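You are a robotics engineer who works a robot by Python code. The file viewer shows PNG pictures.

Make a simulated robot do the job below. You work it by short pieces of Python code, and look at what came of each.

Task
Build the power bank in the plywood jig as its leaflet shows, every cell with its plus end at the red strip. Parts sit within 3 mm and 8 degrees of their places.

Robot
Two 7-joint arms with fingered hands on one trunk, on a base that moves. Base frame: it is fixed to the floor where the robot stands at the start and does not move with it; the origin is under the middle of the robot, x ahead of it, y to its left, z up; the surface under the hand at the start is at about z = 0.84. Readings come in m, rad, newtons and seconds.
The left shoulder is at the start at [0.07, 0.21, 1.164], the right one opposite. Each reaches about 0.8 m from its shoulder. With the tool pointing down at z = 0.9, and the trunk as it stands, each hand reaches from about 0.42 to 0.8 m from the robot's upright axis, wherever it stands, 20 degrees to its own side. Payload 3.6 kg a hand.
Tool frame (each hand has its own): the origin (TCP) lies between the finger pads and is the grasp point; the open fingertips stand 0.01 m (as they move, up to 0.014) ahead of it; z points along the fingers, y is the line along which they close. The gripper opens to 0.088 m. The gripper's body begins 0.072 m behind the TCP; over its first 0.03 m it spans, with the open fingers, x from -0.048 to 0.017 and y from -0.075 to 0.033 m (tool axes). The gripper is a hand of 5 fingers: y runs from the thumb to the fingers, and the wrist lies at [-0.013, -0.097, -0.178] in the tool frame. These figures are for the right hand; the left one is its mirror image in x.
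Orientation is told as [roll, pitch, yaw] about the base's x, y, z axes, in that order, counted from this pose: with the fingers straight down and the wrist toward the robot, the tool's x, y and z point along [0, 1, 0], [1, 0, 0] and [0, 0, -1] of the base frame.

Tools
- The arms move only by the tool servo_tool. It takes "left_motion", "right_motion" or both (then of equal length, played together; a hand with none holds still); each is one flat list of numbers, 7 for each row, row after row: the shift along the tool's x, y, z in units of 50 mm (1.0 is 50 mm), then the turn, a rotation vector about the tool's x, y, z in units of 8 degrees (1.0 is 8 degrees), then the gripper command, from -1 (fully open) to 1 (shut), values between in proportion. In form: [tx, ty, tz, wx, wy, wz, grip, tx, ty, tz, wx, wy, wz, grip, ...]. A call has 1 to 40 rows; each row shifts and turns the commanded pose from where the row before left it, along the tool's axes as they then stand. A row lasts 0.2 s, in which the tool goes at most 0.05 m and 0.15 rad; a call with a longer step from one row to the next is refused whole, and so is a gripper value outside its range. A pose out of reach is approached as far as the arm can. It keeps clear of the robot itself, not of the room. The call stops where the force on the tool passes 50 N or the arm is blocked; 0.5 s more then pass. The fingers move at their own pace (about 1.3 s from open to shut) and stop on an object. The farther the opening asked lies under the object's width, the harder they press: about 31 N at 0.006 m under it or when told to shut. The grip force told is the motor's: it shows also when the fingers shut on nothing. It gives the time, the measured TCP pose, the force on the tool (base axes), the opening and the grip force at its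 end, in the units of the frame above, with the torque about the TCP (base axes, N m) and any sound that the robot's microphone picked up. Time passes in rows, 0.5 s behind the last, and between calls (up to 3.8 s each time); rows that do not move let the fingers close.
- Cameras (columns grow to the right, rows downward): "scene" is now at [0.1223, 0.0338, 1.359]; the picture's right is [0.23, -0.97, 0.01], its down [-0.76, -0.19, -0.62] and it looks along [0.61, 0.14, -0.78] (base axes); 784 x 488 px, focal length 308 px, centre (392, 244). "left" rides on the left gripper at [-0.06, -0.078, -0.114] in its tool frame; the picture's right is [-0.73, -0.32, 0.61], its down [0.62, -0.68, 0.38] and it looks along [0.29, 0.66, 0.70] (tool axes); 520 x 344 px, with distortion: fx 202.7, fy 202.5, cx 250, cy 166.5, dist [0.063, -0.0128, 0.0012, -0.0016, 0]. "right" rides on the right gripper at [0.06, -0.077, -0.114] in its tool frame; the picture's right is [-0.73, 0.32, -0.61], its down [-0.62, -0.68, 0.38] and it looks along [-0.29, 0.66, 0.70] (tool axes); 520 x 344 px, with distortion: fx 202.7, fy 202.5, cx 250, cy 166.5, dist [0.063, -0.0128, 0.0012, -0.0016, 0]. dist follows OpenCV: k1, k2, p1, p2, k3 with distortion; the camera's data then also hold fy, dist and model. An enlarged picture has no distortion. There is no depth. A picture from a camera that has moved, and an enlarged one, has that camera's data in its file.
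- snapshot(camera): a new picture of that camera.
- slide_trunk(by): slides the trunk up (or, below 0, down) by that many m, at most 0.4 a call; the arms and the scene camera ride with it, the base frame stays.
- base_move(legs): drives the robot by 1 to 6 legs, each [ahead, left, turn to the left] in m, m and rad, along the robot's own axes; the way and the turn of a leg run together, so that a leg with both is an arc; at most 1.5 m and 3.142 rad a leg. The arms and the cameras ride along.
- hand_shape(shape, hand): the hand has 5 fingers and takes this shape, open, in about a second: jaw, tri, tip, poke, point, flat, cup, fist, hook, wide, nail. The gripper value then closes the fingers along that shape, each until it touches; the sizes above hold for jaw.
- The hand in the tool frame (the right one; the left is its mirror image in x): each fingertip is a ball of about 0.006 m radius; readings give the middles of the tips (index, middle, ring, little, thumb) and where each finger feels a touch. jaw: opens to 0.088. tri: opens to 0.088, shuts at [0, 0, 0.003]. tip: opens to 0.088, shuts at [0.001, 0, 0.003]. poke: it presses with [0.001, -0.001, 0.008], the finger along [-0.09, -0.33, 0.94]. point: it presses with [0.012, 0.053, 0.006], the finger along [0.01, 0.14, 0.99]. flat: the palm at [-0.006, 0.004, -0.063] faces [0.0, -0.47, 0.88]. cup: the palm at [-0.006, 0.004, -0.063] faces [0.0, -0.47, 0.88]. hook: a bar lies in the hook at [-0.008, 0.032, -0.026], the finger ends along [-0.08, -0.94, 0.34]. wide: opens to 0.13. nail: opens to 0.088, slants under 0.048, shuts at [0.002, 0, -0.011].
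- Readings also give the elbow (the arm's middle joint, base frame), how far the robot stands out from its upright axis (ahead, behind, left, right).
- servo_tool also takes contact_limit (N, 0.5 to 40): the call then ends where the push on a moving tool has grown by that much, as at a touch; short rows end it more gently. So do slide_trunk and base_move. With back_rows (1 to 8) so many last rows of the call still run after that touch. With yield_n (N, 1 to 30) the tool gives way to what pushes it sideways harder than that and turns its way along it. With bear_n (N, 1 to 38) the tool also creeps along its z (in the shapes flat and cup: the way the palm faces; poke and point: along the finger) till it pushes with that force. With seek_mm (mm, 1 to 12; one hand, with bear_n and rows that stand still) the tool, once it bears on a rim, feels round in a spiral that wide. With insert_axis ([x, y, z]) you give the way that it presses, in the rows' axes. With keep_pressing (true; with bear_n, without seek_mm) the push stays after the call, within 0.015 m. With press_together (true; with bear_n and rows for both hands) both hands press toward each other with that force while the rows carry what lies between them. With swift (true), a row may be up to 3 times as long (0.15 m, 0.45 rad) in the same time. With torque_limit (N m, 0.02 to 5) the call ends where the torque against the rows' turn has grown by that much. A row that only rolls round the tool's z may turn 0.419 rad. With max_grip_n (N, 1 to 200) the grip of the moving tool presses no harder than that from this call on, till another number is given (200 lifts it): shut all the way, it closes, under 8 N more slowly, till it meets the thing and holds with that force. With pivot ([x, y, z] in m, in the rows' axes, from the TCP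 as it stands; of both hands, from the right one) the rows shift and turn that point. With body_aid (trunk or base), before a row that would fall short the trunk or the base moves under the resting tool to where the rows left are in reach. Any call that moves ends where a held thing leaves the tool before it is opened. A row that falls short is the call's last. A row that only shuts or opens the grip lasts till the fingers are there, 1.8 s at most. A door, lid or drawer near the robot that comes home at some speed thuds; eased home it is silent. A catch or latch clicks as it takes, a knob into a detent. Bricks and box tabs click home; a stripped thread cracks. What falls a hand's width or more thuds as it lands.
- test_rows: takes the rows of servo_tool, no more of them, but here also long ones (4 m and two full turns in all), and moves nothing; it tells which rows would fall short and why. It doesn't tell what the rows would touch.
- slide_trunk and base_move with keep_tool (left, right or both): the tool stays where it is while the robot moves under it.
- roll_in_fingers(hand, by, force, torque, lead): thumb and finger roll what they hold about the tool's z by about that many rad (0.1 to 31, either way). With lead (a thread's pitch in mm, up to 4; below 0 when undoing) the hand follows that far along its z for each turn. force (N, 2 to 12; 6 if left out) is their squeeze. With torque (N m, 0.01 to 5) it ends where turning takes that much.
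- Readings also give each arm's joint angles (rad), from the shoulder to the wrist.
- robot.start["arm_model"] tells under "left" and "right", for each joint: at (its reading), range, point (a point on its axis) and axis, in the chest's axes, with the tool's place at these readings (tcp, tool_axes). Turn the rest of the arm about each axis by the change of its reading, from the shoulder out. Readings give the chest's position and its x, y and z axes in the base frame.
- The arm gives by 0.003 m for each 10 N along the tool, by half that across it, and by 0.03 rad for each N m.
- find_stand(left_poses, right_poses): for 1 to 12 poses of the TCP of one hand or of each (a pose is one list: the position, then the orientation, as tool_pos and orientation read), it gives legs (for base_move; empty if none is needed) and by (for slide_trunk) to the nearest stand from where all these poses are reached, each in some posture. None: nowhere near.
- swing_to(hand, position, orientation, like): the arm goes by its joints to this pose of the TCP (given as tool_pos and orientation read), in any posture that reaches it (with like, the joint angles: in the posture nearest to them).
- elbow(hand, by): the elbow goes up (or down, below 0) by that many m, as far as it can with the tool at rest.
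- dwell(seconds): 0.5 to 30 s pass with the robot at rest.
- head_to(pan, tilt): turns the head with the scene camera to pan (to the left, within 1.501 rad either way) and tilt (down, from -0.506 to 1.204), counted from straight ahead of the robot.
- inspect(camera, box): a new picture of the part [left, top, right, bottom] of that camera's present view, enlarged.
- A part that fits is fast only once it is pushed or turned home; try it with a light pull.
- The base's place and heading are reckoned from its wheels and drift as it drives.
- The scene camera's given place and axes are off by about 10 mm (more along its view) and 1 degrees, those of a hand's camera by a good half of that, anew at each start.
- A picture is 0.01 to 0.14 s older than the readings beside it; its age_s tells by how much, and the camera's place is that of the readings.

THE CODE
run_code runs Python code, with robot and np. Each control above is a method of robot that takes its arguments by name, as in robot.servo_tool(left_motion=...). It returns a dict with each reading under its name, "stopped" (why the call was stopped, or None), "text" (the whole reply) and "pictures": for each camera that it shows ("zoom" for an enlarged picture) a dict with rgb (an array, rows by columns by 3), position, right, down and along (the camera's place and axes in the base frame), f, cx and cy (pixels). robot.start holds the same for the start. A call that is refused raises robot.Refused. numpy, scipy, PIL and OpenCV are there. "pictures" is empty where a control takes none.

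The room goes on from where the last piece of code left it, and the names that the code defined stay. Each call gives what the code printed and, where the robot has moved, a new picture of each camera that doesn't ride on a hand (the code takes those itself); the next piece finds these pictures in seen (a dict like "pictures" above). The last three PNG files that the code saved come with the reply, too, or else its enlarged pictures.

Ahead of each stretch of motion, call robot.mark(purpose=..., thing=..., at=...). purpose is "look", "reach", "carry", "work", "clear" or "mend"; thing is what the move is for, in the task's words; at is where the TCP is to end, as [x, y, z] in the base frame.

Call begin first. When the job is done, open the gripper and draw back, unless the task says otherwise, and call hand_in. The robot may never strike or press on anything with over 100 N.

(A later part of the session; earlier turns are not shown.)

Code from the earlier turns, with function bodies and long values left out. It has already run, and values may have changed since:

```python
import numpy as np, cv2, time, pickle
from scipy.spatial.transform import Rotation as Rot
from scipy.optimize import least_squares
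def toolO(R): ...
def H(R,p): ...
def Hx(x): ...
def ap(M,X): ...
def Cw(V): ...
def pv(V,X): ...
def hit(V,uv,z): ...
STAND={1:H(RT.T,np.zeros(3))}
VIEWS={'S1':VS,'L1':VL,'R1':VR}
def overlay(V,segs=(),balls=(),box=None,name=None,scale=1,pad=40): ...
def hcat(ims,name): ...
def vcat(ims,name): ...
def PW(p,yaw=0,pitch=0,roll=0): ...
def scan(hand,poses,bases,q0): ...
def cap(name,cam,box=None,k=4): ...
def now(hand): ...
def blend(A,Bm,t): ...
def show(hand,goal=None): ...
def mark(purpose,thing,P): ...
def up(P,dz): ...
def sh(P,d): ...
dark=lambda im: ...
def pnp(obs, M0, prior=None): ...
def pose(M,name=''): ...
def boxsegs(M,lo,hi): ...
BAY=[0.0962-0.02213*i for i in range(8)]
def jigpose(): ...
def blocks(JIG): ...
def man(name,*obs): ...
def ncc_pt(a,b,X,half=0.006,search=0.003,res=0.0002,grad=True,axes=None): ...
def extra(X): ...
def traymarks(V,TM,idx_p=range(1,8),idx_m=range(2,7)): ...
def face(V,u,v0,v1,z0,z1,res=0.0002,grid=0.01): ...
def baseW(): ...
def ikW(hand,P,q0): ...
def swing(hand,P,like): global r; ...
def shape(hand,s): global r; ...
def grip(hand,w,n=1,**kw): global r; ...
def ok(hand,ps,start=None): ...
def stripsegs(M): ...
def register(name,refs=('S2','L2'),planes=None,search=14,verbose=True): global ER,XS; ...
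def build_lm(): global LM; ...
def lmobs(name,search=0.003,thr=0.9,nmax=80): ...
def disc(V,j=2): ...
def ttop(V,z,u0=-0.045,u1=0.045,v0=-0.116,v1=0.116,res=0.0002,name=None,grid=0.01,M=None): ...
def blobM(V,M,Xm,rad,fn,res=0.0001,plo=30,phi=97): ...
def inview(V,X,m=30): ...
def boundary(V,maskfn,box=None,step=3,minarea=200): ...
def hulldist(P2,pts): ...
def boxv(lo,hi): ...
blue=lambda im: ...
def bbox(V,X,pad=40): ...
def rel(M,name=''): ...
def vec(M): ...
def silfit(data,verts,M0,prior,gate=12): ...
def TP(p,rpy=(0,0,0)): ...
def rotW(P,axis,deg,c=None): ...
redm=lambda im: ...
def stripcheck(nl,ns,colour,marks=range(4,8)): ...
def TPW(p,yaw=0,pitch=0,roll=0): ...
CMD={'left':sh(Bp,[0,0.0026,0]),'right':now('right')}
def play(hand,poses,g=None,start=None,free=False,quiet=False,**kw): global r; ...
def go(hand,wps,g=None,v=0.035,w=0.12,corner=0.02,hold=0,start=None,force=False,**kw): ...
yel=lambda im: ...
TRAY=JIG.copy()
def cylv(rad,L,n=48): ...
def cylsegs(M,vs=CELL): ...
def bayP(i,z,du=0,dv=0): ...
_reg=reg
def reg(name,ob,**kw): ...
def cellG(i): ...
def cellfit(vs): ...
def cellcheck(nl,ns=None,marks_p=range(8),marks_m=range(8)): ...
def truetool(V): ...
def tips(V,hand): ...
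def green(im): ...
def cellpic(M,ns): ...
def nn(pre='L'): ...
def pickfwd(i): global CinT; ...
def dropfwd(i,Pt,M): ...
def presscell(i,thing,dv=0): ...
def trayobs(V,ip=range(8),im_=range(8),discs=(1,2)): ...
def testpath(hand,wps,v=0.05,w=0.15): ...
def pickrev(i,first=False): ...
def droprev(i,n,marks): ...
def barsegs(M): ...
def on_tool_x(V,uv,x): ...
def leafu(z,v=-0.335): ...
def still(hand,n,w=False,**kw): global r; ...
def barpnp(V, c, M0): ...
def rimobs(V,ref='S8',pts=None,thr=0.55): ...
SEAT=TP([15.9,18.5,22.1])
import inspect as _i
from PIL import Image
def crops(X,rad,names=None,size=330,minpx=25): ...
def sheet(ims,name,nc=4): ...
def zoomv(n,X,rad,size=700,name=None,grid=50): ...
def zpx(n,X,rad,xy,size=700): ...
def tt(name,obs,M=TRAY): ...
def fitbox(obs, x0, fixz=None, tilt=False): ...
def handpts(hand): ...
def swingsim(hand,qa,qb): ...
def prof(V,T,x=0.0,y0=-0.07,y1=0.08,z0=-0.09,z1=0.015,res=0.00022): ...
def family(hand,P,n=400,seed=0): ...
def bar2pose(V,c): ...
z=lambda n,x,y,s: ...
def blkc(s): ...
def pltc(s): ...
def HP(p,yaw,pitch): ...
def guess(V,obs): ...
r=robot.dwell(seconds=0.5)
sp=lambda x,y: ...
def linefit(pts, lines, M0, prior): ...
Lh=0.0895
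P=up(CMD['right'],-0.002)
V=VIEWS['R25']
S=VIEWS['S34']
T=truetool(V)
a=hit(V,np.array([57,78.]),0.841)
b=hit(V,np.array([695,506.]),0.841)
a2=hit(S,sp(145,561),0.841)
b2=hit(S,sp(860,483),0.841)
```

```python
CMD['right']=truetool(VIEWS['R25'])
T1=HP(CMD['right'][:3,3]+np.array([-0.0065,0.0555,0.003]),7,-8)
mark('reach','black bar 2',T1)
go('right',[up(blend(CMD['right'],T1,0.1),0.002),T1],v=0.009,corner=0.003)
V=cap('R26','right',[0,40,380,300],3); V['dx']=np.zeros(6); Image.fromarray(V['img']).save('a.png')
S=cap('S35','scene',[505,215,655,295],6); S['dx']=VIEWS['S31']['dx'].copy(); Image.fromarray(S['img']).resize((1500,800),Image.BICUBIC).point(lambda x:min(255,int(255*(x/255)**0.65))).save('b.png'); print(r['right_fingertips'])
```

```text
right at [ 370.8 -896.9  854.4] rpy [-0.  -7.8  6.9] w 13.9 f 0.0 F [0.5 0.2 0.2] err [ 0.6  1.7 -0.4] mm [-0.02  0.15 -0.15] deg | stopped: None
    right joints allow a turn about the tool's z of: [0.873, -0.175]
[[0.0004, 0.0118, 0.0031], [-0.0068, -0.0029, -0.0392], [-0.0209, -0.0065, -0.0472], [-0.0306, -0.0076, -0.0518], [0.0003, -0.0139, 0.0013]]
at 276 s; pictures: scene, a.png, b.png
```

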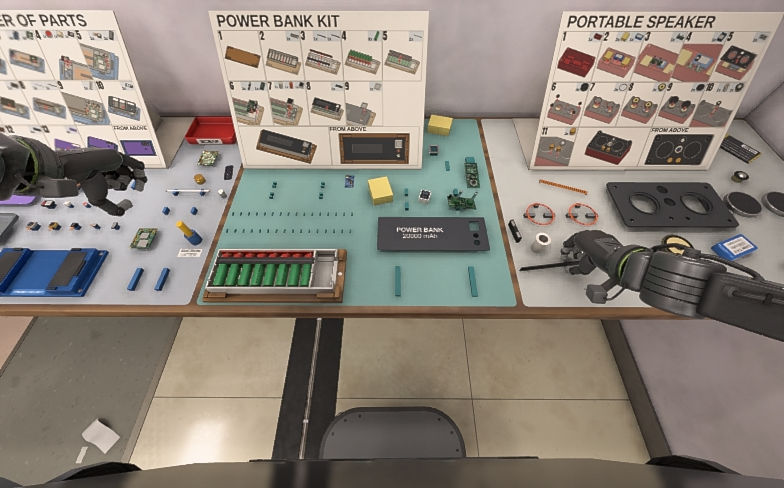

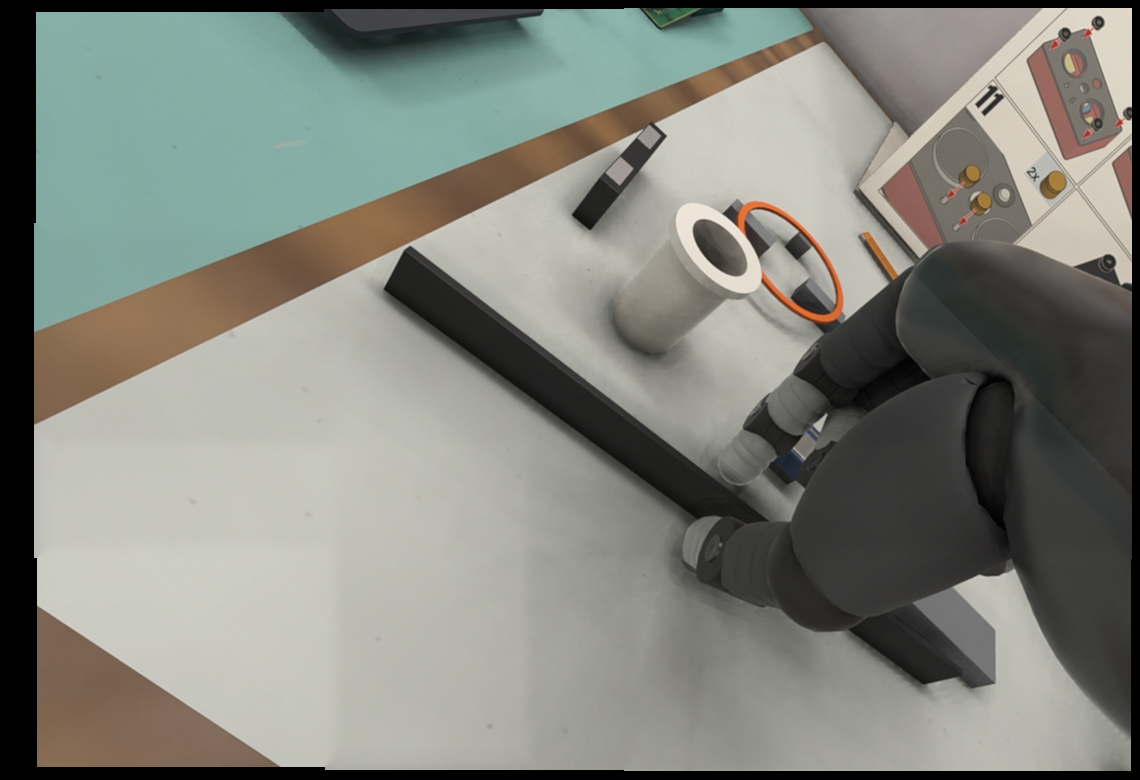

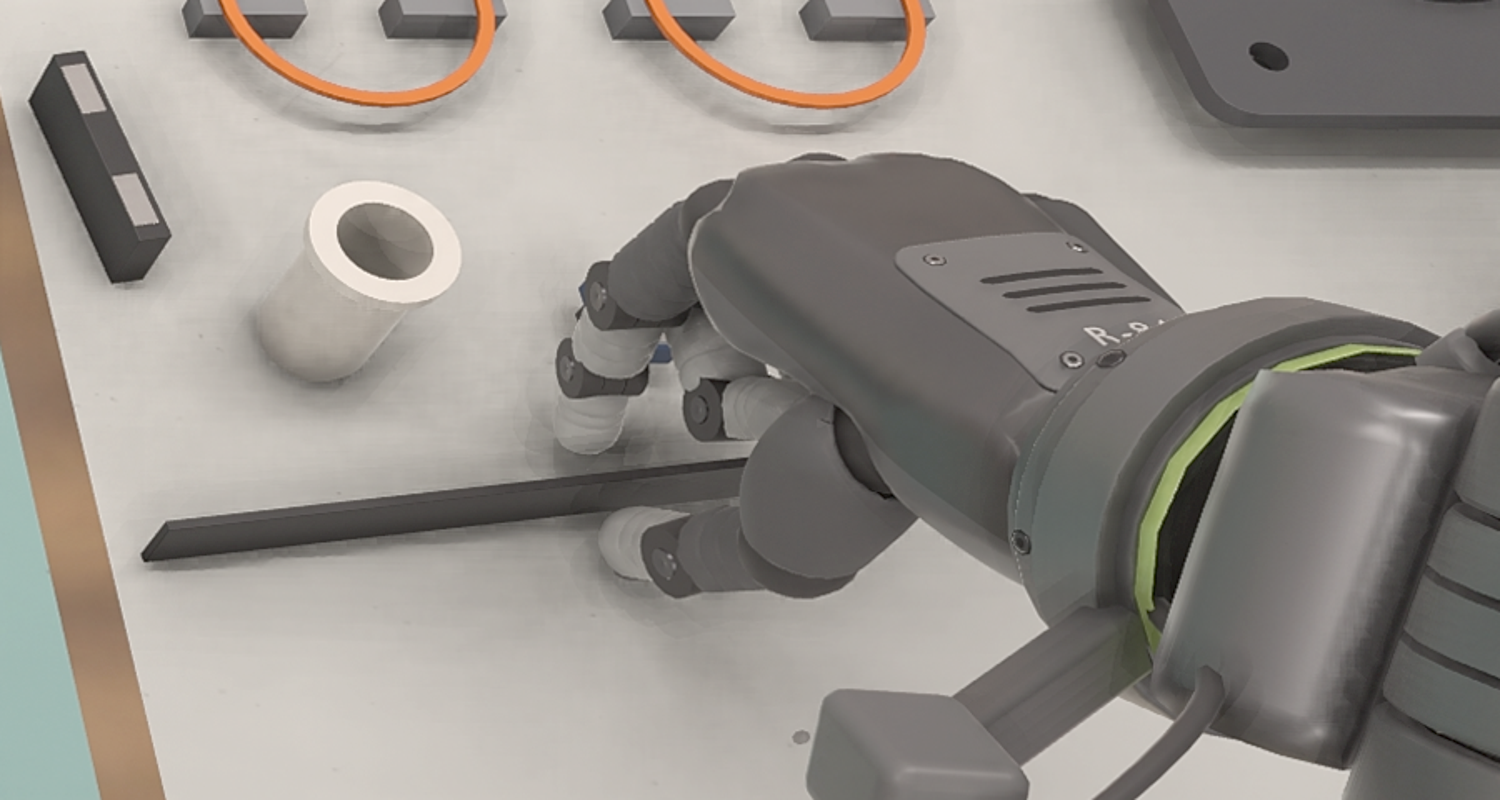

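```python
V=VIEWS['R26']
d=np.array([np.sin(np.radians(7)),-np.cos(np.radians(7)),0])
_reg('R26',[(pltc((-1,1,0)),np.array([572,215.])),(pltc((-1,-1,0)),np.array([590,230.])),(pltc((1,1,1)),np.array([653,121.])),(pltc((1,-1,1)),np.array([667,134.])),(np.array([0.3951,-1.0088,0.849]),np.array([995,683.])),(np.array([0.4147,-1.0088,0.849]),np.array([995,629.]))]*3,pr=(.002,.002)); T=truetool(V); pose(T,'true')
M0=H(Rot.from_euler('z',7,degrees=True).as_matrix()@Rot.from_euler('y',-90,degrees=True).as_matrix(),[0.3693,-0.8982,0.848])
Ms=linefit([(V,[0.007,Lh,0],(406,248)),(V,[-0.007,Lh,0],(384,288)),(V,[-0.007,-Lh,0],(926,683)),(V,[0.007,-Lh,0],(962,678))],[],M0,[.02,.02,.02,1,0.01,1])
pose(Ms); print('tips in bar',np.round(ap(np.linalg.inv(Ms),tips(V,'right')[[0,4]])*1000,1).tolist(), 'tcp',np.round(ap(np.linalg.inv(Ms),T[:3,3])*1000,1))
overlay(V,barsegs(Ms),balls=[(p,0.0058) for p in tips(V,'right')[[0,4]]],name='a.png',scale=1.6)
```

```text
reg R26 18 mrad med 0.89 max 2.75 dx [ 0.1  0.9  2.1 -1.7 -1.   0.2]
true [ 372.  -897.2  854.1] rpy [172.17   0.    96.87]
fit rms 1.75 max 4.85
 [ 370.6 -898.4  847.8] rpy [ 118.24  -89.   -110.55]
tips in bar [[4.6, 1.3, -13.7], [3.1, 1.5, 12.1]] tcp [ 6.2  1.1 -1.6]
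at 276 s; pictures: a.png
```

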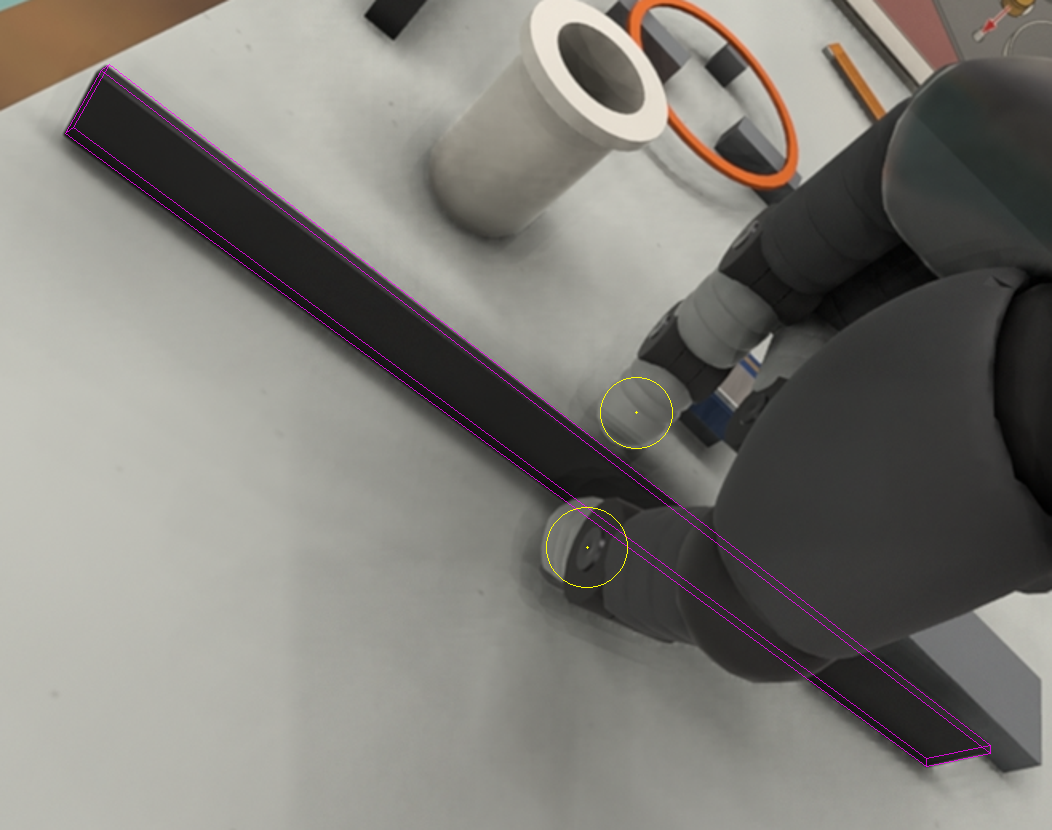

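```python
CMD['right']=truetool(VIEWS['R26'])
P=sh(CMD['right'],[0.0002,-0.0012,-0.002])
play('right',[P,P])
grip('right',None,n=2,max_grip_n=9)
mark('carry','black bar 2',TPW([-13,18.6,32]))
P=CMD['right']
play('right',[up(P,0.003),up(P,0.010),up(P,0.019),up(P,0.026),up(P,0.03)])
print(r['right_fingertips'])
V=cap('R27','right',[0,40,380,300],3); V['dx']=np.zeros(6); Image.fromarray(V['img']).save('a.png')
```

```text
right at [ 370.3 -898.9  851.8] rpy [-0.  -8.   6.9] w 14.0 f 0.0 F [0.2 0.4 1. ] err [-1.9 -0.5 -0.3] mm [ 0.02 -0.13 -0.02] deg | stopped: None
    right_touch: [-, -, -, -, [0.0034, -0.0146, 0.01]]
    right joints allow a turn about the tool's z of: [0.873, -0.175]
right at [ 370.3 -899.3  851.3] rpy [-0.  -7.8  6.9] w 0.2 f 8.9 F [-1.2 -0.4 -0.2] | stopped: None
    right_touch: [[0.0011, 0.0012, 0.0028], -, -, -, [-0.0006, -0.0011, 0.0022]]
    right joints allow a turn about the tool's z of: [0.873, -0.175]
    tips [[1.3, 3.7, 3.3], [-7.0, -3.9, -46.9], [-21.4, -6.4, -52.3], [-29.8, -6.7, -57.3], [0.8, -5.8, 1.7]]
right at [ 370.7 -898.6  881.5] rpy [-0.  -7.8  6.9] w 0.2 f 9.2 F [0.2 0.4 0.2] err [-1.5 -0.2 -0.6] mm [ 0.   -0.02 -0.02] deg | stopped: None
    right_touch: [[0.0014, -0.0008, 0.0032], -, -, -, [0.0003, -0.0023, 0.0029]]
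    right joints allow a turn about the tool's z of: [0.873, -0.175]
[[0.0013, 0.0037, 0.0033], [-0.0068, -0.0018, -0.0491], [-0.0213, -0.0036, -0.0549], [-0.0301, -0.0045, -0.0593], [0.0008, -0.0058, 0.0017]]
at 280 s; pictures: scene, a.png
```

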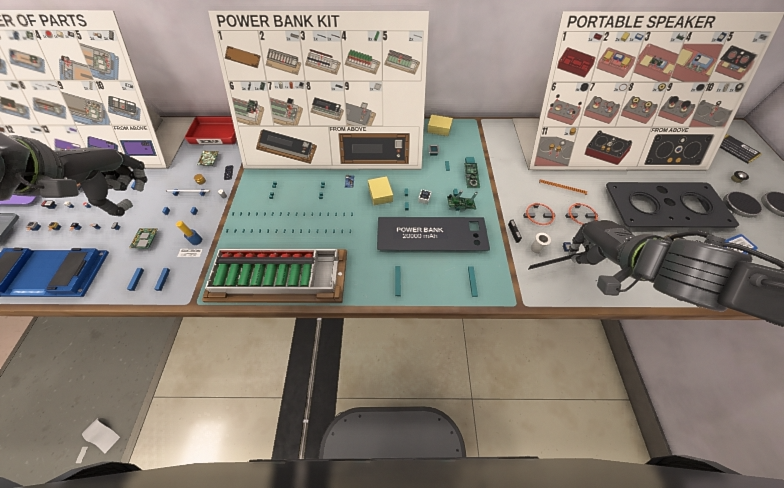

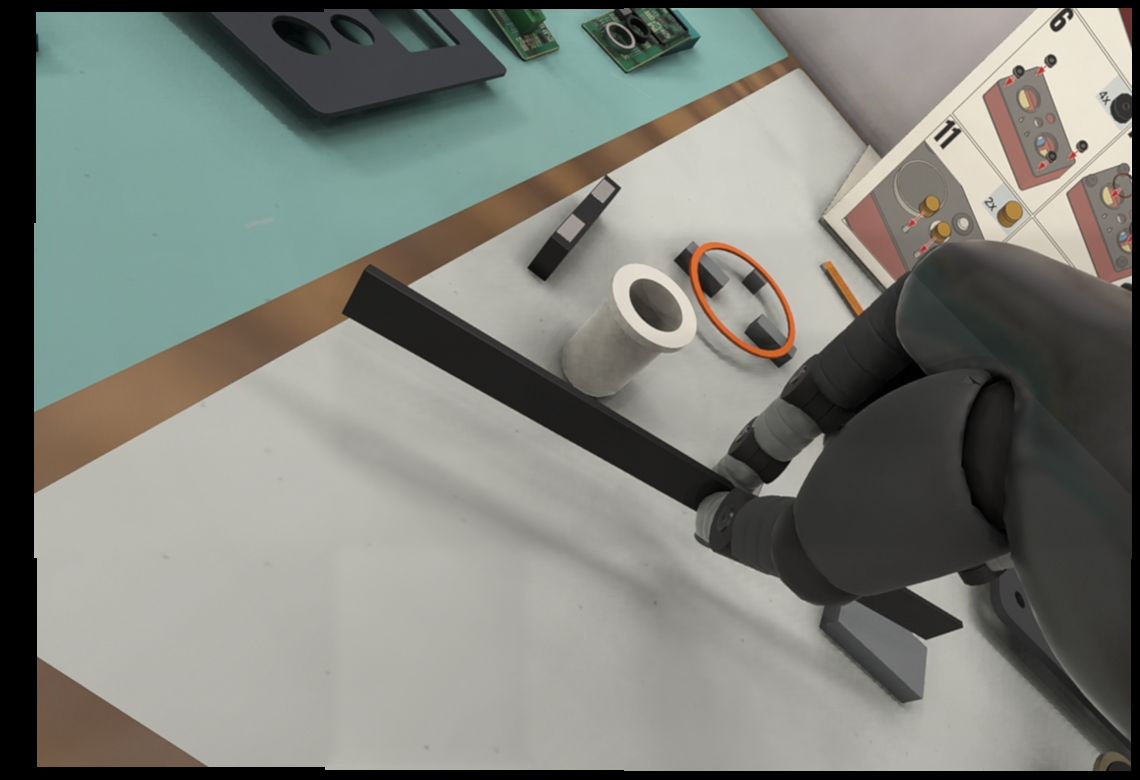

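```python
V=VIEWS['R27']; T=truetool(V)
S=cap('S36','scene',[515,215,665,295],6); S['dx']=VIEWS['S31']['dx'].copy()
hcat([zoomv('R27',ap(T,[0.085,0,0.002]),0.014,size=500,grid=10),zoomv('R27',ap(T,[-0.085,0.005,0.002]),0.014,size=500,grid=10)],'a.png')
M0=up(Ms,0.028)
Mh=linefit([(V,[0.007,Lh,0],(366,267)),(V,[-0.007,Lh,0],(342,313)),(V,[-0.007,-Lh,0],(927,639)),(V,[0.007,-Lh,0],(963,627))],[],M0,[.02,.02,.02,1,1,1])
B2T=np.linalg.inv(T)@Mh; pose(Mh); print('axes',np.round(Mh[:3,:3].T,3)); print('tips in bar',np.round(ap(np.linalg.inv(Mh),tips(V,'right')[[0,4]])*1000,1).tolist())
vcat([overlay(V,barsegs(Mh),scale=1.8),overlay(S,barsegs(Mh),scale=1.8)],'b.png')
```

```text
fit rms 0.87 max 1.97
 [ 372.2 -898.1  879.1] rpy [ 12.   -86.55   3.7 ]
axes [[ 0.06   0.004  0.998]
 [-0.27   0.963  0.013]
 [-0.961 -0.271  0.059]]
tips in bar [[1.1, 0.0, -5.2], [0.8, 1.0, 4.4]]
at 280 s; pictures: a.png, b.png
```

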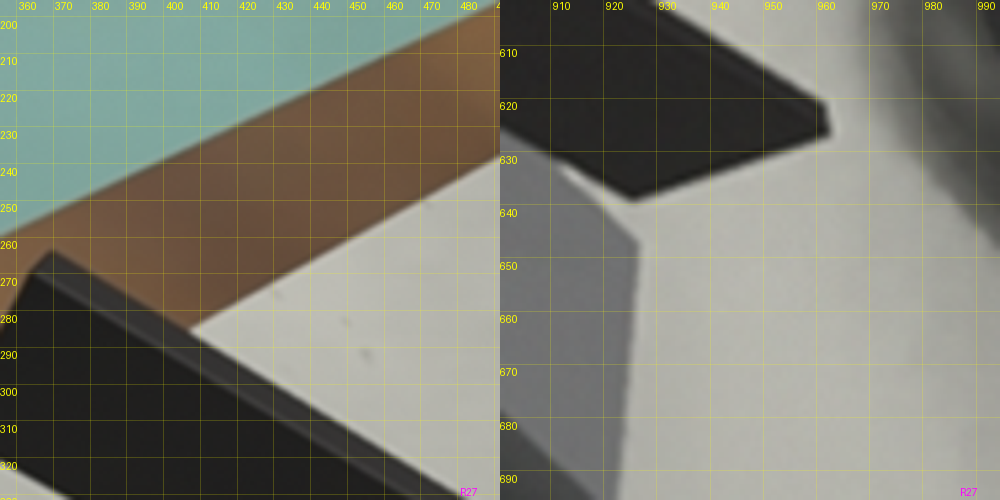

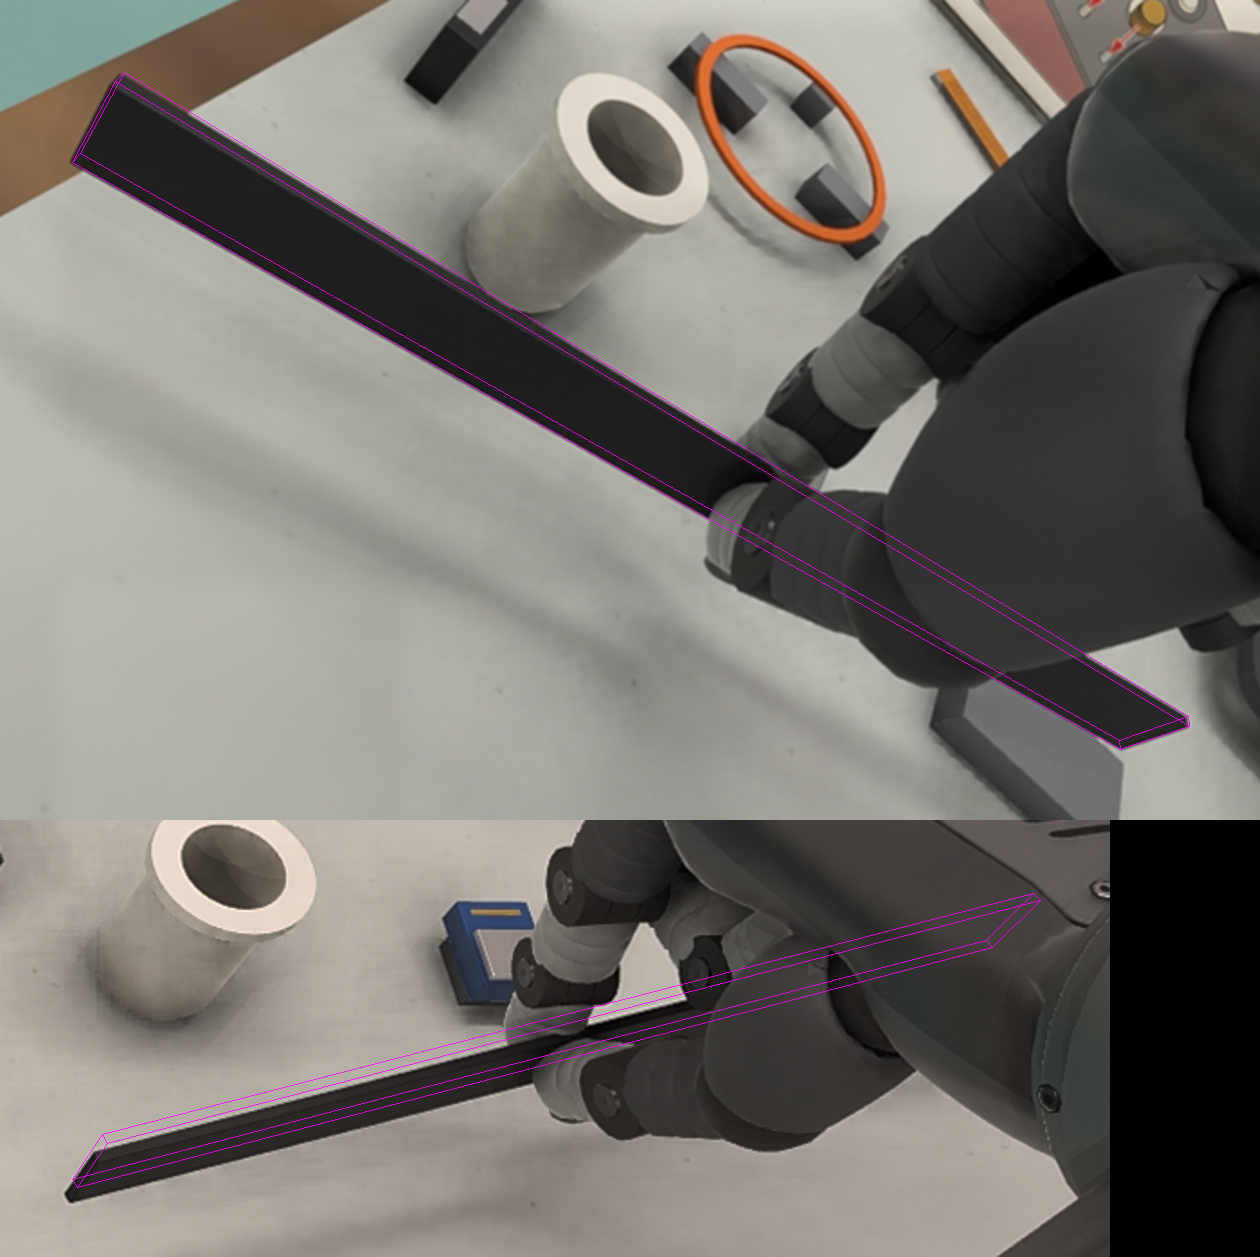

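```python
def barOnEdge(tu,tv,z,lean):
    # pose of the bar (x up along width, z = plain-face normal) with its lower plain-side corner line at (tu,z)
    R=Rot.from_euler('y',-90-lean,degrees=True).as_matrix()
    return TRAY@H(R,np.array([tu,tv,z])/1000+R@np.array([0.007,0,0]))
Mh2=Mh@H(Rot.from_euler('y',-2,degrees=True).as_matrix(),[0,0,0]); B2T=np.linalg.inv(T)@Mh2
PB=barOnEdge(-10,17.4,20.5,13)@np.linalg.inv(B2T); rel(PB); print(np.round(np.degrees(toolO(PB[:3,:3])),1))
poses=[PB,up(PB,0.03),TPW([-15.9,18.5,25],0),PW([0.447,-0.816,0.853],99.8,-12),TPW([0,-107,19],90,-12),PW([0.62,-0.75,0.853],91,-25),TPW([20,-86.7,28],90,-36)]
bs=[(u,v,zc) for u in (-0.06,-0.04) for v in (-0.50,-0.47,-0.44,-0.41,-0.38) for zc in (1.198,)]
m,q=scan('right',poses,bs,r['right_joint angles'])
for b,mm,qq in zip(bs,m,q): print(b,np.round(mm,2),np.round(qq[0],2))
```

```text
in tray [-11.5  16.8  31. ] rpy [157.79  -1.43  81.23]
[  1.5 -22.2  -9.5]
(-0.06, -0.5, 1.198) [-0.11 -0.18  0.03  0.35  0.53  0.27  0.44] [ 0.   -0.4  -1.04  1.57 -1.15 -1.41  1.05]
(-0.06, -0.47, 1.198) [-0.02 -0.08  0.09  0.3   0.48  0.17  0.38] [-0.1  -0.4  -0.98  1.69 -1.19 -1.34  0.96]
(-0.06, -0.44, 1.198) [0.04 0.   0.14 0.25 0.44 0.   0.33] [-0.16 -0.36 -0.93  1.81 -1.18 -1.3   0.89]
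(-0.06, -0.41, 1.198) [ 0.09  0.04  0.16  0.19  0.41 -0.03  0.29] [-0.2  -0.31 -0.89  1.92 -1.14 -1.26  0.83]
(-0.06, -0.38, 1.198) [ 0.14  0.09  0.16  0.14  0.39 -0.09  0.26] [-0.24 -0.26 -0.85  2.02 -1.1  -1.23  0.77]
(-0.04, -0.5, 1.198) [-0.12 -0.18  0.    0.38  0.47  0.47  0.39] [-0.07 -0.4  -1.07  1.6  -1.21 -1.41  1.04]
(-0.04, -0.47, 1.198) [-0.02 -0.08  0.06  0.33  0.41  0.4   0.33] [-0.17 -0.4  -1.    1.73 -1.24 -1.33  0.96]
(-0.04, -0.44, 1.198) [0.05 0.   0.12 0.28 0.37 0.3  0.27] [-0.23 -0.36 -0.96  1.84 -1.23 -1.28  0.89]
(-0.04, -0.41, 1.198) [0.1  0.05 0.14 0.22 0.34 0.16 0.23] [-0.27 -0.3  -0.92  1.95 -1.2  -1.25  0.83]
(-0.04, -0.38, 1.198) [ 0.15  0.1   0.15  0.16  0.32 -0.13  0.2 ] [-0.31 -0.25 -0.88  2.05 -1.15 -1.22  0.78]
at 280 s; pictures: none, as the robot has not moved
```

```python
poses=[PB,up(PB,0.03),TPW([-15.9,18.5,25],0),TPW([-15.9,18.5,25],0,-15)]
bs=[(u,v,1.198) for u in (-0.09,-0.06) for v in (-0.36,-0.32,-0.28,-0.24)]
m,q=scan('right',poses,bs,r['right_joint angles'])
for b,mm,qq in zip(bs,m,q): print(b,np.round(mm,2),np.round(qq[0],2))
CMD['right']=now('right')
Pc=sh(up(PB,0.035),[0.03,-0.27,0]); pose(Pc)
testpath('right',[HP([0.375,-0.88,0.895],5,-10),HP([0.385,-0.75,0.905],-2,-15),Pc],v=0.04)
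q_,m_=ikW('right',Pc,r['right_joint angles']); print(np.round(q_,2),m_)
print(r['stands out'])
```

```text
(-0.09, -0.36, 1.198) [0.17 0.11 0.17 0.09] [-0.16 -0.23 -0.77  2.02 -0.99 -1.24  0.72]
(-0.09, -0.32, 1.198) [0.2  0.16 0.15 0.05] [-0.19 -0.16 -0.7   2.13 -0.9  -1.22  0.66]
(-0.09, -0.28, 1.198) [ 0.19  0.16  0.12 -0.06] [-0.2  -0.06 -0.63  2.22 -0.8  -1.22  0.62]
(-0.09, -0.24, 1.198) [ 0.16  0.13  0.08 -0.25] [-0.18  0.08 -0.58  2.3  -0.67 -1.25  0.65]
(-0.06, -0.36, 1.198) [0.18 0.12 0.16 0.14] [-0.26 -0.23 -0.81  2.08 -1.06 -1.22  0.73]
(-0.06, -0.32, 1.198) [0.22 0.18 0.14 0.13] [-0.29 -0.15 -0.74  2.19 -0.97 -1.2   0.67]
(-0.06, -0.28, 1.198) [0.22 0.16 0.11 0.09] [-0.31 -0.06 -0.67  2.29 -0.86 -1.19  0.63]
(-0.06, -0.24, 1.198) [ 0.15  0.08  0.06 -0.03] [-0.3   0.07 -0.6   2.37 -0.74 -1.22  0.64]
 [ 367.  -605.4  916.7] rpy [157.79  -1.43  81.08]
8 every row is in reach
[-0.25 -0.22 -0.65  2.28 -0.89 -1.24  0.48] 0.1765292901959592
[0.507, 0.267, 0.581, 0.582]
at 280 s; pictures: scene
```

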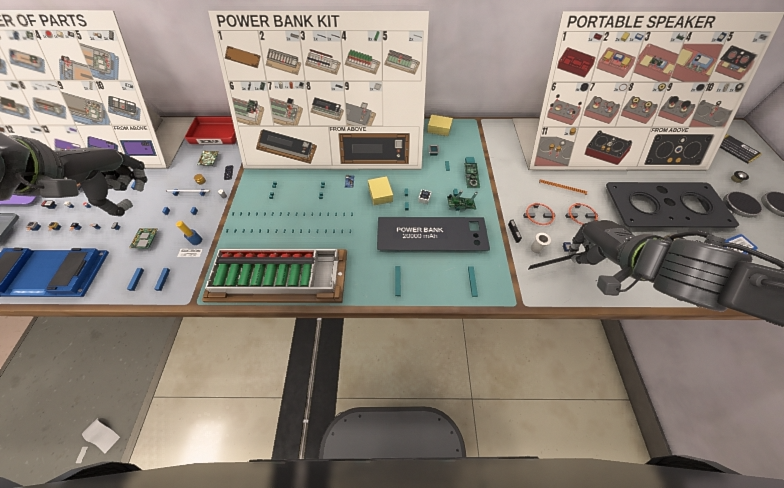

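```python
dv=np.array([0.015,-0.24,0]); Pc=sh(up(PB,0.03),dv)
wps=[HP([0.375,-0.88,0.895],5,-10),HP([0.385,-0.75,0.905],-2,-15),Pc]
if testpath('right',wps+[sh(up(PB,-0.003),dv)],v=0.03):
    go('right',wps,v=0.035,corner=0.05,free=True); print(r['right_joint angles'])
    if r['right_touch'] if 'right_touch' in r else 'right_touch' in r['text']:
        B0=baseW(); d=B0[:3,:3].T@(-dv)
        r=robot.base_move(legs=[[float(d[0]),float(d[1]),0.0]]); show('right'); print(r['robot x, y, heading'],np.round(baseW(),3))
        CUR=3; STAND[3]=STAND[2].copy()
```

```text
13 every row is in reach
right at [ 351.  -574.6  913.5] rpy [  1.5 -22.3  -9.2] w 0.1 f 8.6 F [-0.2 -0.3  0. ] err [-1.1  0.8  1.8] mm [-0.07 -0.13  0.29] deg | stopped: None
    right_touch: [[0.0013, 0.0015, 0.003], -, -, -, [0.0008, -0.0011, 0.0027]]
    right joints allow a turn about the tool's z of: [0.0, -5.061]
[-0.122, -0.063, -0.808, 2.241, -0.88, -1.408, 0.696]
right at [ 335.6 -335.1  914.5] rpy [  2.1 -22.4  -8.8] w 0.1 f 9.1 F [0.1 0.7 0.4] | stopped: None
    right_touch: [[0.0013, 0.0011, 0.0034], -, -, -, [0.0003, -0.0013, 0.0032]]
[0.0359, -0.3355, 0.319] [[ 1.    -0.02   0.003 -0.063]
 [ 0.02   1.    -0.024 -0.358]
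 [-0.002  0.024  1.     1.202]
 [ 0.     0.     0.     1.   ]]
at 286 s; pictures: scene
```

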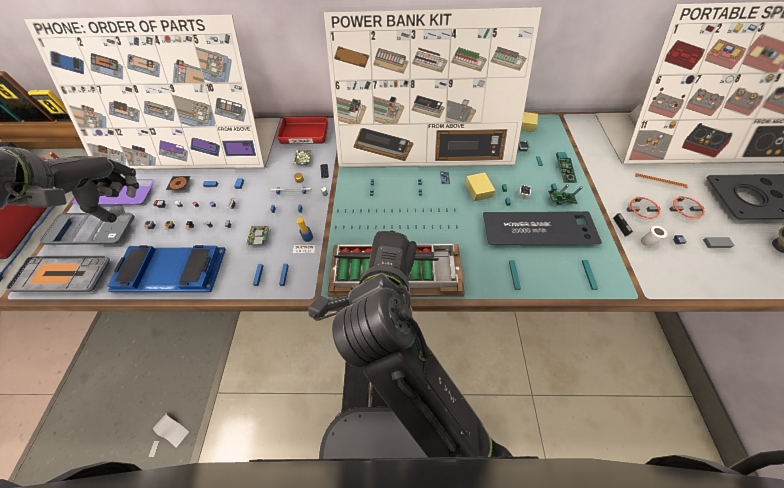

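```python
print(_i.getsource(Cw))
def reloc(names,obs_fn,pr=(.03,.03,.002,.002,.002,.05)):
    S0=STAND[CUR].copy(); ob={n:obs_fn(n) for n in names}; print({n:len(o) for n,o in ob.items()}); c=baseW()[:3,3]*np.array([1,1,0])
    def f(x):
        STAND[CUR]=H(np.eye(3),c)@Hx(x[:6])@H(np.eye(3),-c)@S0; e=[x[:6]/np.array(pr)]
        for i,n in enumerate(names):
            V=VIEWS[n]; V['dx']=x[6+6*i:12+6*i]; e.append(V['dx']/np.array([.001]*3+[.002]*3))
            if ob[n]:
                ee=(pv(V,np.array([o[0] for o in ob[n]]))-np.array([o[1] for o in ob[n]]))/V['K'][0,0]/sg; m=np.linalg.norm(ee,axis=1,keepdims=True)+1e-9; e.append((ee*np.sqrt(np.log1p(m**2))/m).ravel())
        return np.concatenate(e)
    x=np.zeros(6+6*len(names))
    for sg in (0.02,0.003,0.0006): x=least_squares(f,x,x_scale=1e-3).x
    f(x); print('stand change',np.round(x[:6]*1000,1),[np.round(VIEWS[n]['dx']*1000,1).tolist() for n in names])
    for n in names:
        if ob[n]: V=VIEWS[n]; print(n,'med mrad %.2f'%(1e3*np.median(np.linalg.norm(pv(V,np.array([o[0] for o in ob[n]]))-np.array([o[1] for o in ob[n]]),axis=1))/V['K'][0,0]))
    return STAND[CUR]@np.linalg.inv(S0)
S=cap('S37','scene',[290,20,640,310],4); V=cap('R28','right',[0,0,400,344],4)
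D=reloc(['S37','R28'],lambda n:lmobs(n,search=0.012))
CMD['right']=now('right'); CMD['left']=now('left'); rel(now('right')); rel(truetool(V))
overlay(V,barsegs(truetool(V)@B2T)+barsegs(SEAT)+boxsegs(TRAY,[-0.0397,-0.1106,0.0223],[0.0397,0.1106,0.0224]),box=[0,200,1600,1376],name='a.png')
```

```text
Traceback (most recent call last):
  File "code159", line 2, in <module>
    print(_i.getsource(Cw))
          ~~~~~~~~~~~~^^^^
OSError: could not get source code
at 286 s; pictures: none, as the robot has not moved
```

```python
def reloc(names,obs_fn,pr=(.03,.03,.002,.002,.002,.05)):
    S0=STAND[CUR].copy(); ob={n:obs_fn(n) for n in names}; print({n:len(o) for n,o in ob.items()}); c=baseW()[:3,3]*np.array([1,1,0])
    def f(x):
        STAND[CUR]=H(np.eye(3),c)@Hx(x[:6])@H(np.eye(3),-c)@S0; e=[x[:6]/np.array(pr)]
        for i,n in enumerate(names):
            V=VIEWS[n]; V['dx']=x[6+6*i:12+6*i]; e.append(V['dx']/np.array([.001]*3+[.002]*3))
            if ob[n]:
                ee=(pv(V,np.array([o[0] for o in ob[n]]))-np.array([o[1] for o in ob[n]]))/V['K'][0,0]/sg; m=np.linalg.norm(ee,axis=1,keepdims=True)+1e-9; e.append((ee*np.sqrt(np.log1p(m**2))/m).ravel())
        return np.concatenate(e)
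    x=np.zeros(6+6*len(names))
    for sg in (0.02,0.003,0.0006): x=least_squares(f,x,x_scale=1e-3).x
    f(x); print('stand change',np.round(x[:6]*1000,1),[np.round(VIEWS[n]['dx']*1000,1).tolist() for n in names])
    for n in names:
        if ob[n]: V=VIEWS[n]; print(n,'med mrad %.2f'%(1e3*np.median(np.linalg.norm(pv(V,np.array([o[0] for o in ob[n]]))-np.array([o[1] for o in ob[n]]),axis=1))/V['K'][0,0]))
    return STAND[CUR]@np.linalg.inv(S0)
S=cap('S37','scene',[290,20,640,310],4); V=cap('R28','right',[0,0,400,344],4)
D=reloc(['S37','R28'],lambda n:lmobs(n,search=0.012))
CMD['right']=now('right'); CMD['left']=now('left'); rel(now('right')); rel(truetool(V))
overlay(V,barsegs(truetool(V)@B2T)+barsegs(SEAT)+boxsegs(TRAY,[-0.0397,-0.1106,0.0223],[0.0397,0.1106,0.0224]),box=[0,200,1600,1376],name='a.png')
```

```text
{'S37': 152, 'R28': 101}
stand change [-0.9 -0.4  0.3 -0.9 -0.1 -5. ] [[-0.3, -0.0, 0.2, -0.1, -0.8, -0.8], [0.3, 0.1, -0.0, -0.5, 1.1, -0.1]]
S37 med mrad 0.11
R28 med mrad 0.35
 in tray [-13.8  15.5  64.1] rpy [157.57  -1.86  81.87]
 in tray [-13.3  14.   66. ] rpy [157.57  -1.78  81.78]
at 286 s; pictures: a.png
```

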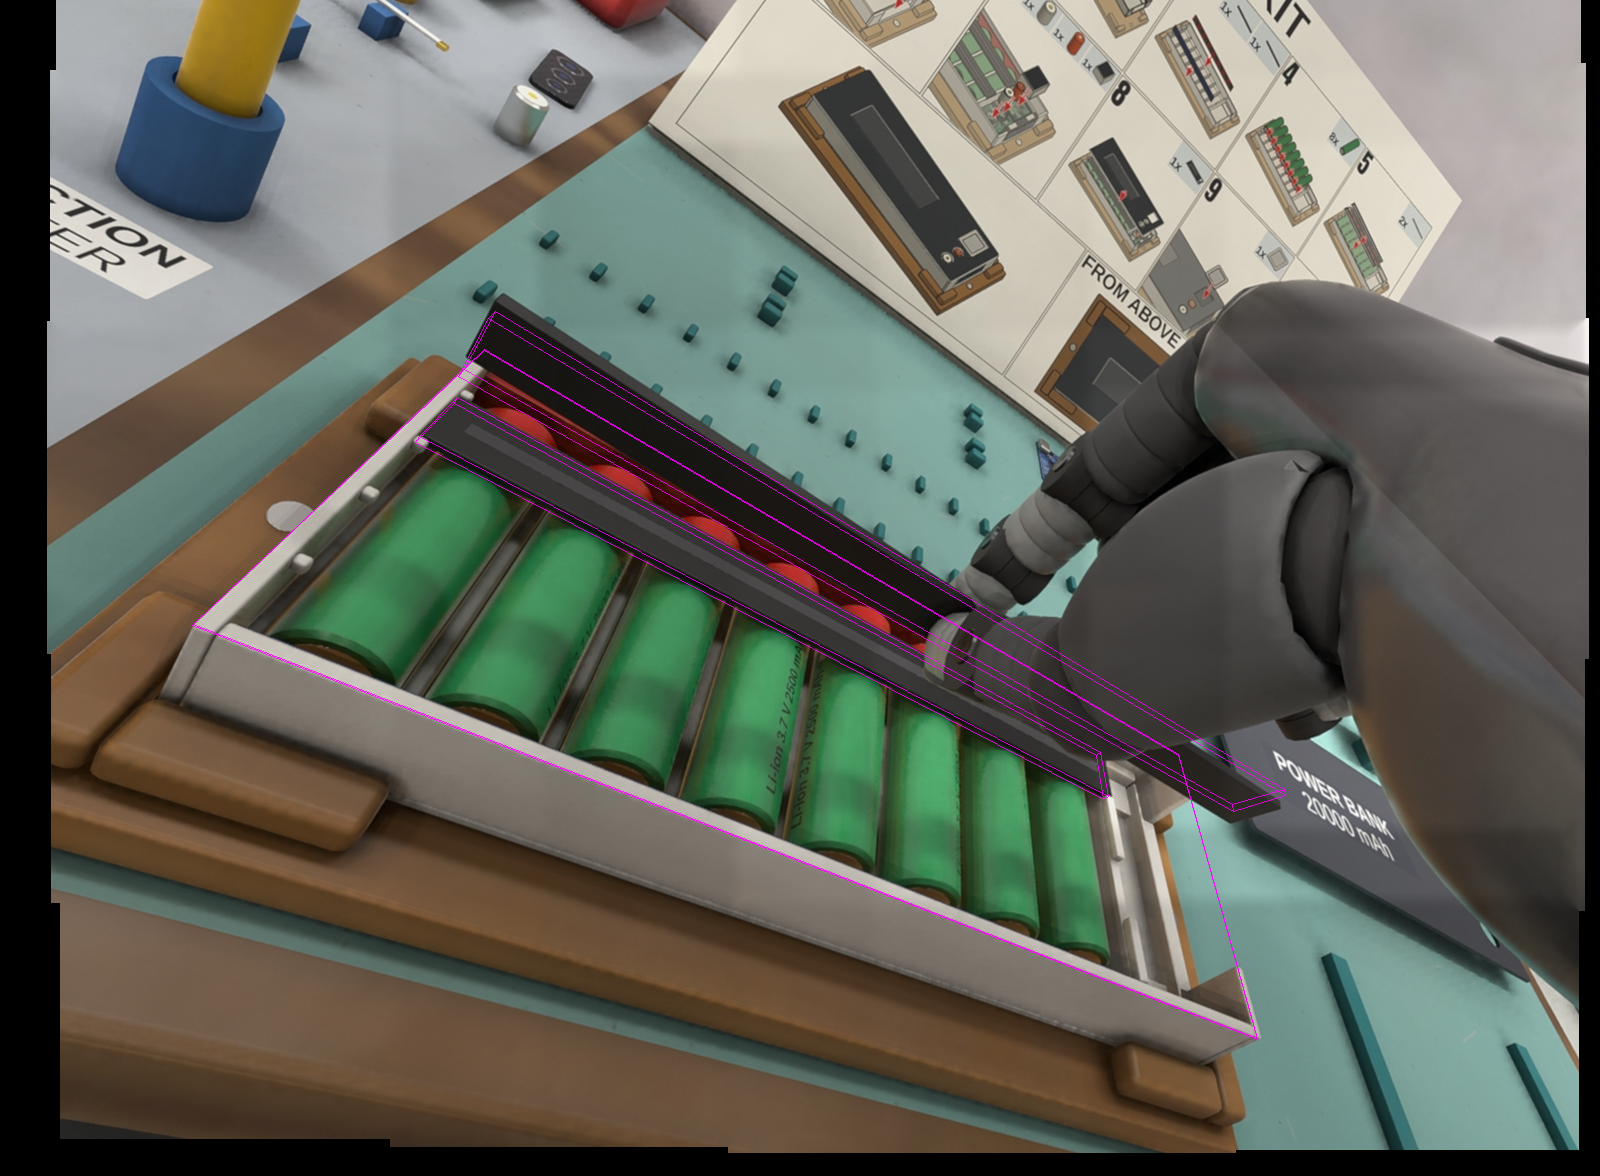

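```python
S=cap('S38','scene',[320,215,470,305],6); reg('S38',lmobs('S38')+[disc(S)]*5)
Mh=truetool(V)@B2T
hcat([zoomv('R28',ap(Mh,[0,0.088,0]),0.014,size=500,grid=10),zoomv('R28',ap(Mh,[0,-0.088,0]),0.014,size=500,grid=10)],'a.png')
hcat([zoomv('S38',ap(Mh,[0,0.088,0]),0.014,size=500,grid=10),zoomv('S38',ap(Mh,[0,-0.088,0]),0.014,size=500,grid=10)],'b.png')
Image.fromarray(S['img']).save('c.png')
```

```text
reg S38 6 mrad med 0.04 max 0.49 dx [-0.2 -0.   0.   0.1 -0.8  0. ]
at 286 s; pictures: a.png, b.png, c.png
```

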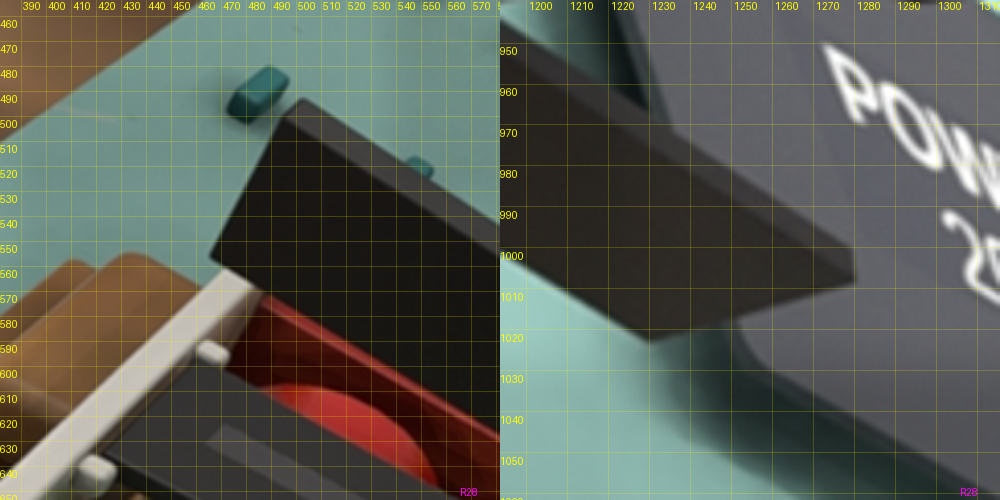

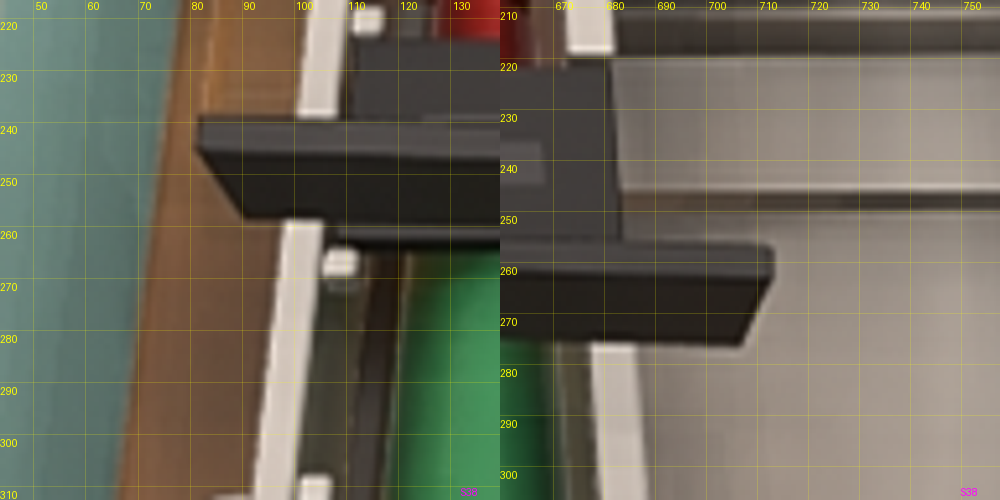

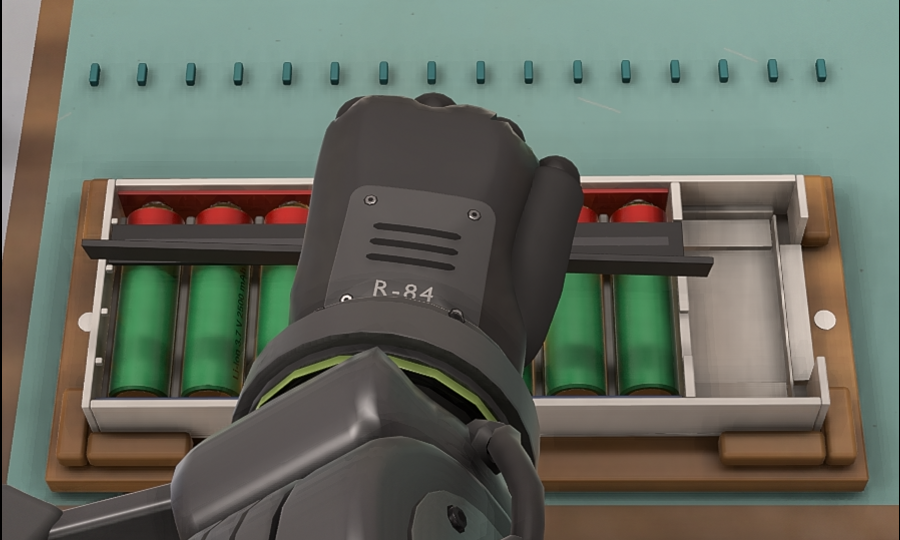

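```python
S=VIEWS['S38']; V=VIEWS['R28']
_reg('S38',[(ap(TRAY,X),np.array(p,float)) for X,p in (([0.0397,0.1106,0.0224],(107,179)),([0.0397,-0.1106,0.0224],(803,175.5)),([-0.0397,0.1106,0.0224],(83,407)),([-0.0397,-0.1106,0.0224],(829,403)))]+[disc(S)]*3,pr=(.002,.002))
th=0.0019
Mh=linefit([(V,[0.007,Lh,0],(494.5,499.5)),(V,[0.007,Lh,-th],(503,492.5)),(V,[-0.007,Lh,0],(465,556.5)),(V,[-0.007,-Lh,0],(1230,1023)),(V,[0.007,-Lh,0],(1280.5,1008.5)),(V,[0.007,-Lh,-th],(1279.5,1000.5)),
 (S,[0.007,Lh,0],(81,245)),(S,[0.007,Lh,-th],(81.5,238.5)),(S,[-0.007,Lh,0],(90,258.3)),(S,[0.007,-Lh,0],(713.5,263)),(S,[0.007,-Lh,-th],(713,256.5)),(S,[-0.007,-Lh,0],(707,276.7))],[],Mh,[.02,.02,.02,1,1,1])
Mt=np.linalg.inv(TRAY)@Mh
print('lower edge',np.round(ap(Mt,[[-0.007,Lh,0],[-0.007,-Lh,0]])*1000,1).tolist(),'lean',np.degrees(np.arcsin(-Mt[0,0])))
B2T=np.linalg.inv(truetool(V))@Mh; print('tips in bar',np.round(ap(np.linalg.inv(Mh),tips(V,'right')[[0,4]])*1000,1).tolist())
PB=barOnEdge(-10.2,17.4,20.5,14)@np.linalg.inv(B2T); rel(PB); rel(truetool(V))
print('thumb',np.round(ap(np.linalg.inv(TRAY)@PB,np.array(r['right_fingertips'])[[0,4]])*1000,1).tolist(), np.round(np.array(BAY)*1000,1))
ttop(VIEWS['S22'],0.0222,u0=-0.04,u1=0.0,v0=0.085,v1=0.115,res=0.00007,grid=0.005).save('a.png'); ttop(VIEWS['S22'],0.0222,u0=-0.04,u1=0.0,v0=-0.085,v1=-0.055,res=0.00007,grid=0.005).save('b.png')
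hcat([Image.open('a.png'),Image.open('b.png'),ttop(VIEWS['L44'],0.0222,u0=-0.04,u1=0.0,v0=-0.085,v1=-0.055,res=0.00007,grid=0.005)],'c.png')
import os; os.remove('a.png'); os.remove('b.png')
```

```text
reg S38 7 mrad med 0.17 max 1.27 dx [-0.7 -0.1 -0.6  0.1 -0.2  0.4]
fit rms 0.41 max 1.33
lower edge [[-7.9, 105.2, 56.0], [-13.4, -73.7, 53.3]] lean 13.674308613909623
tips in bar [[1.9, -0.9, -4.5], [1.2, -1.1, 4.1]]
 in tray [-12.8  15.7  31.8] rpy [157.13  -0.98  83.53]
 in tray [-13.3  14.   66. ] rpy [157.57  -1.78  81.78]
thumb [[-8.0, 16.5, 30.3], [-16.2, 16.3, 27.5]] [ 96.2  74.1  51.9  29.8   7.7 -14.5 -36.6 -58.7]
at 286 s; pictures: c.png
```

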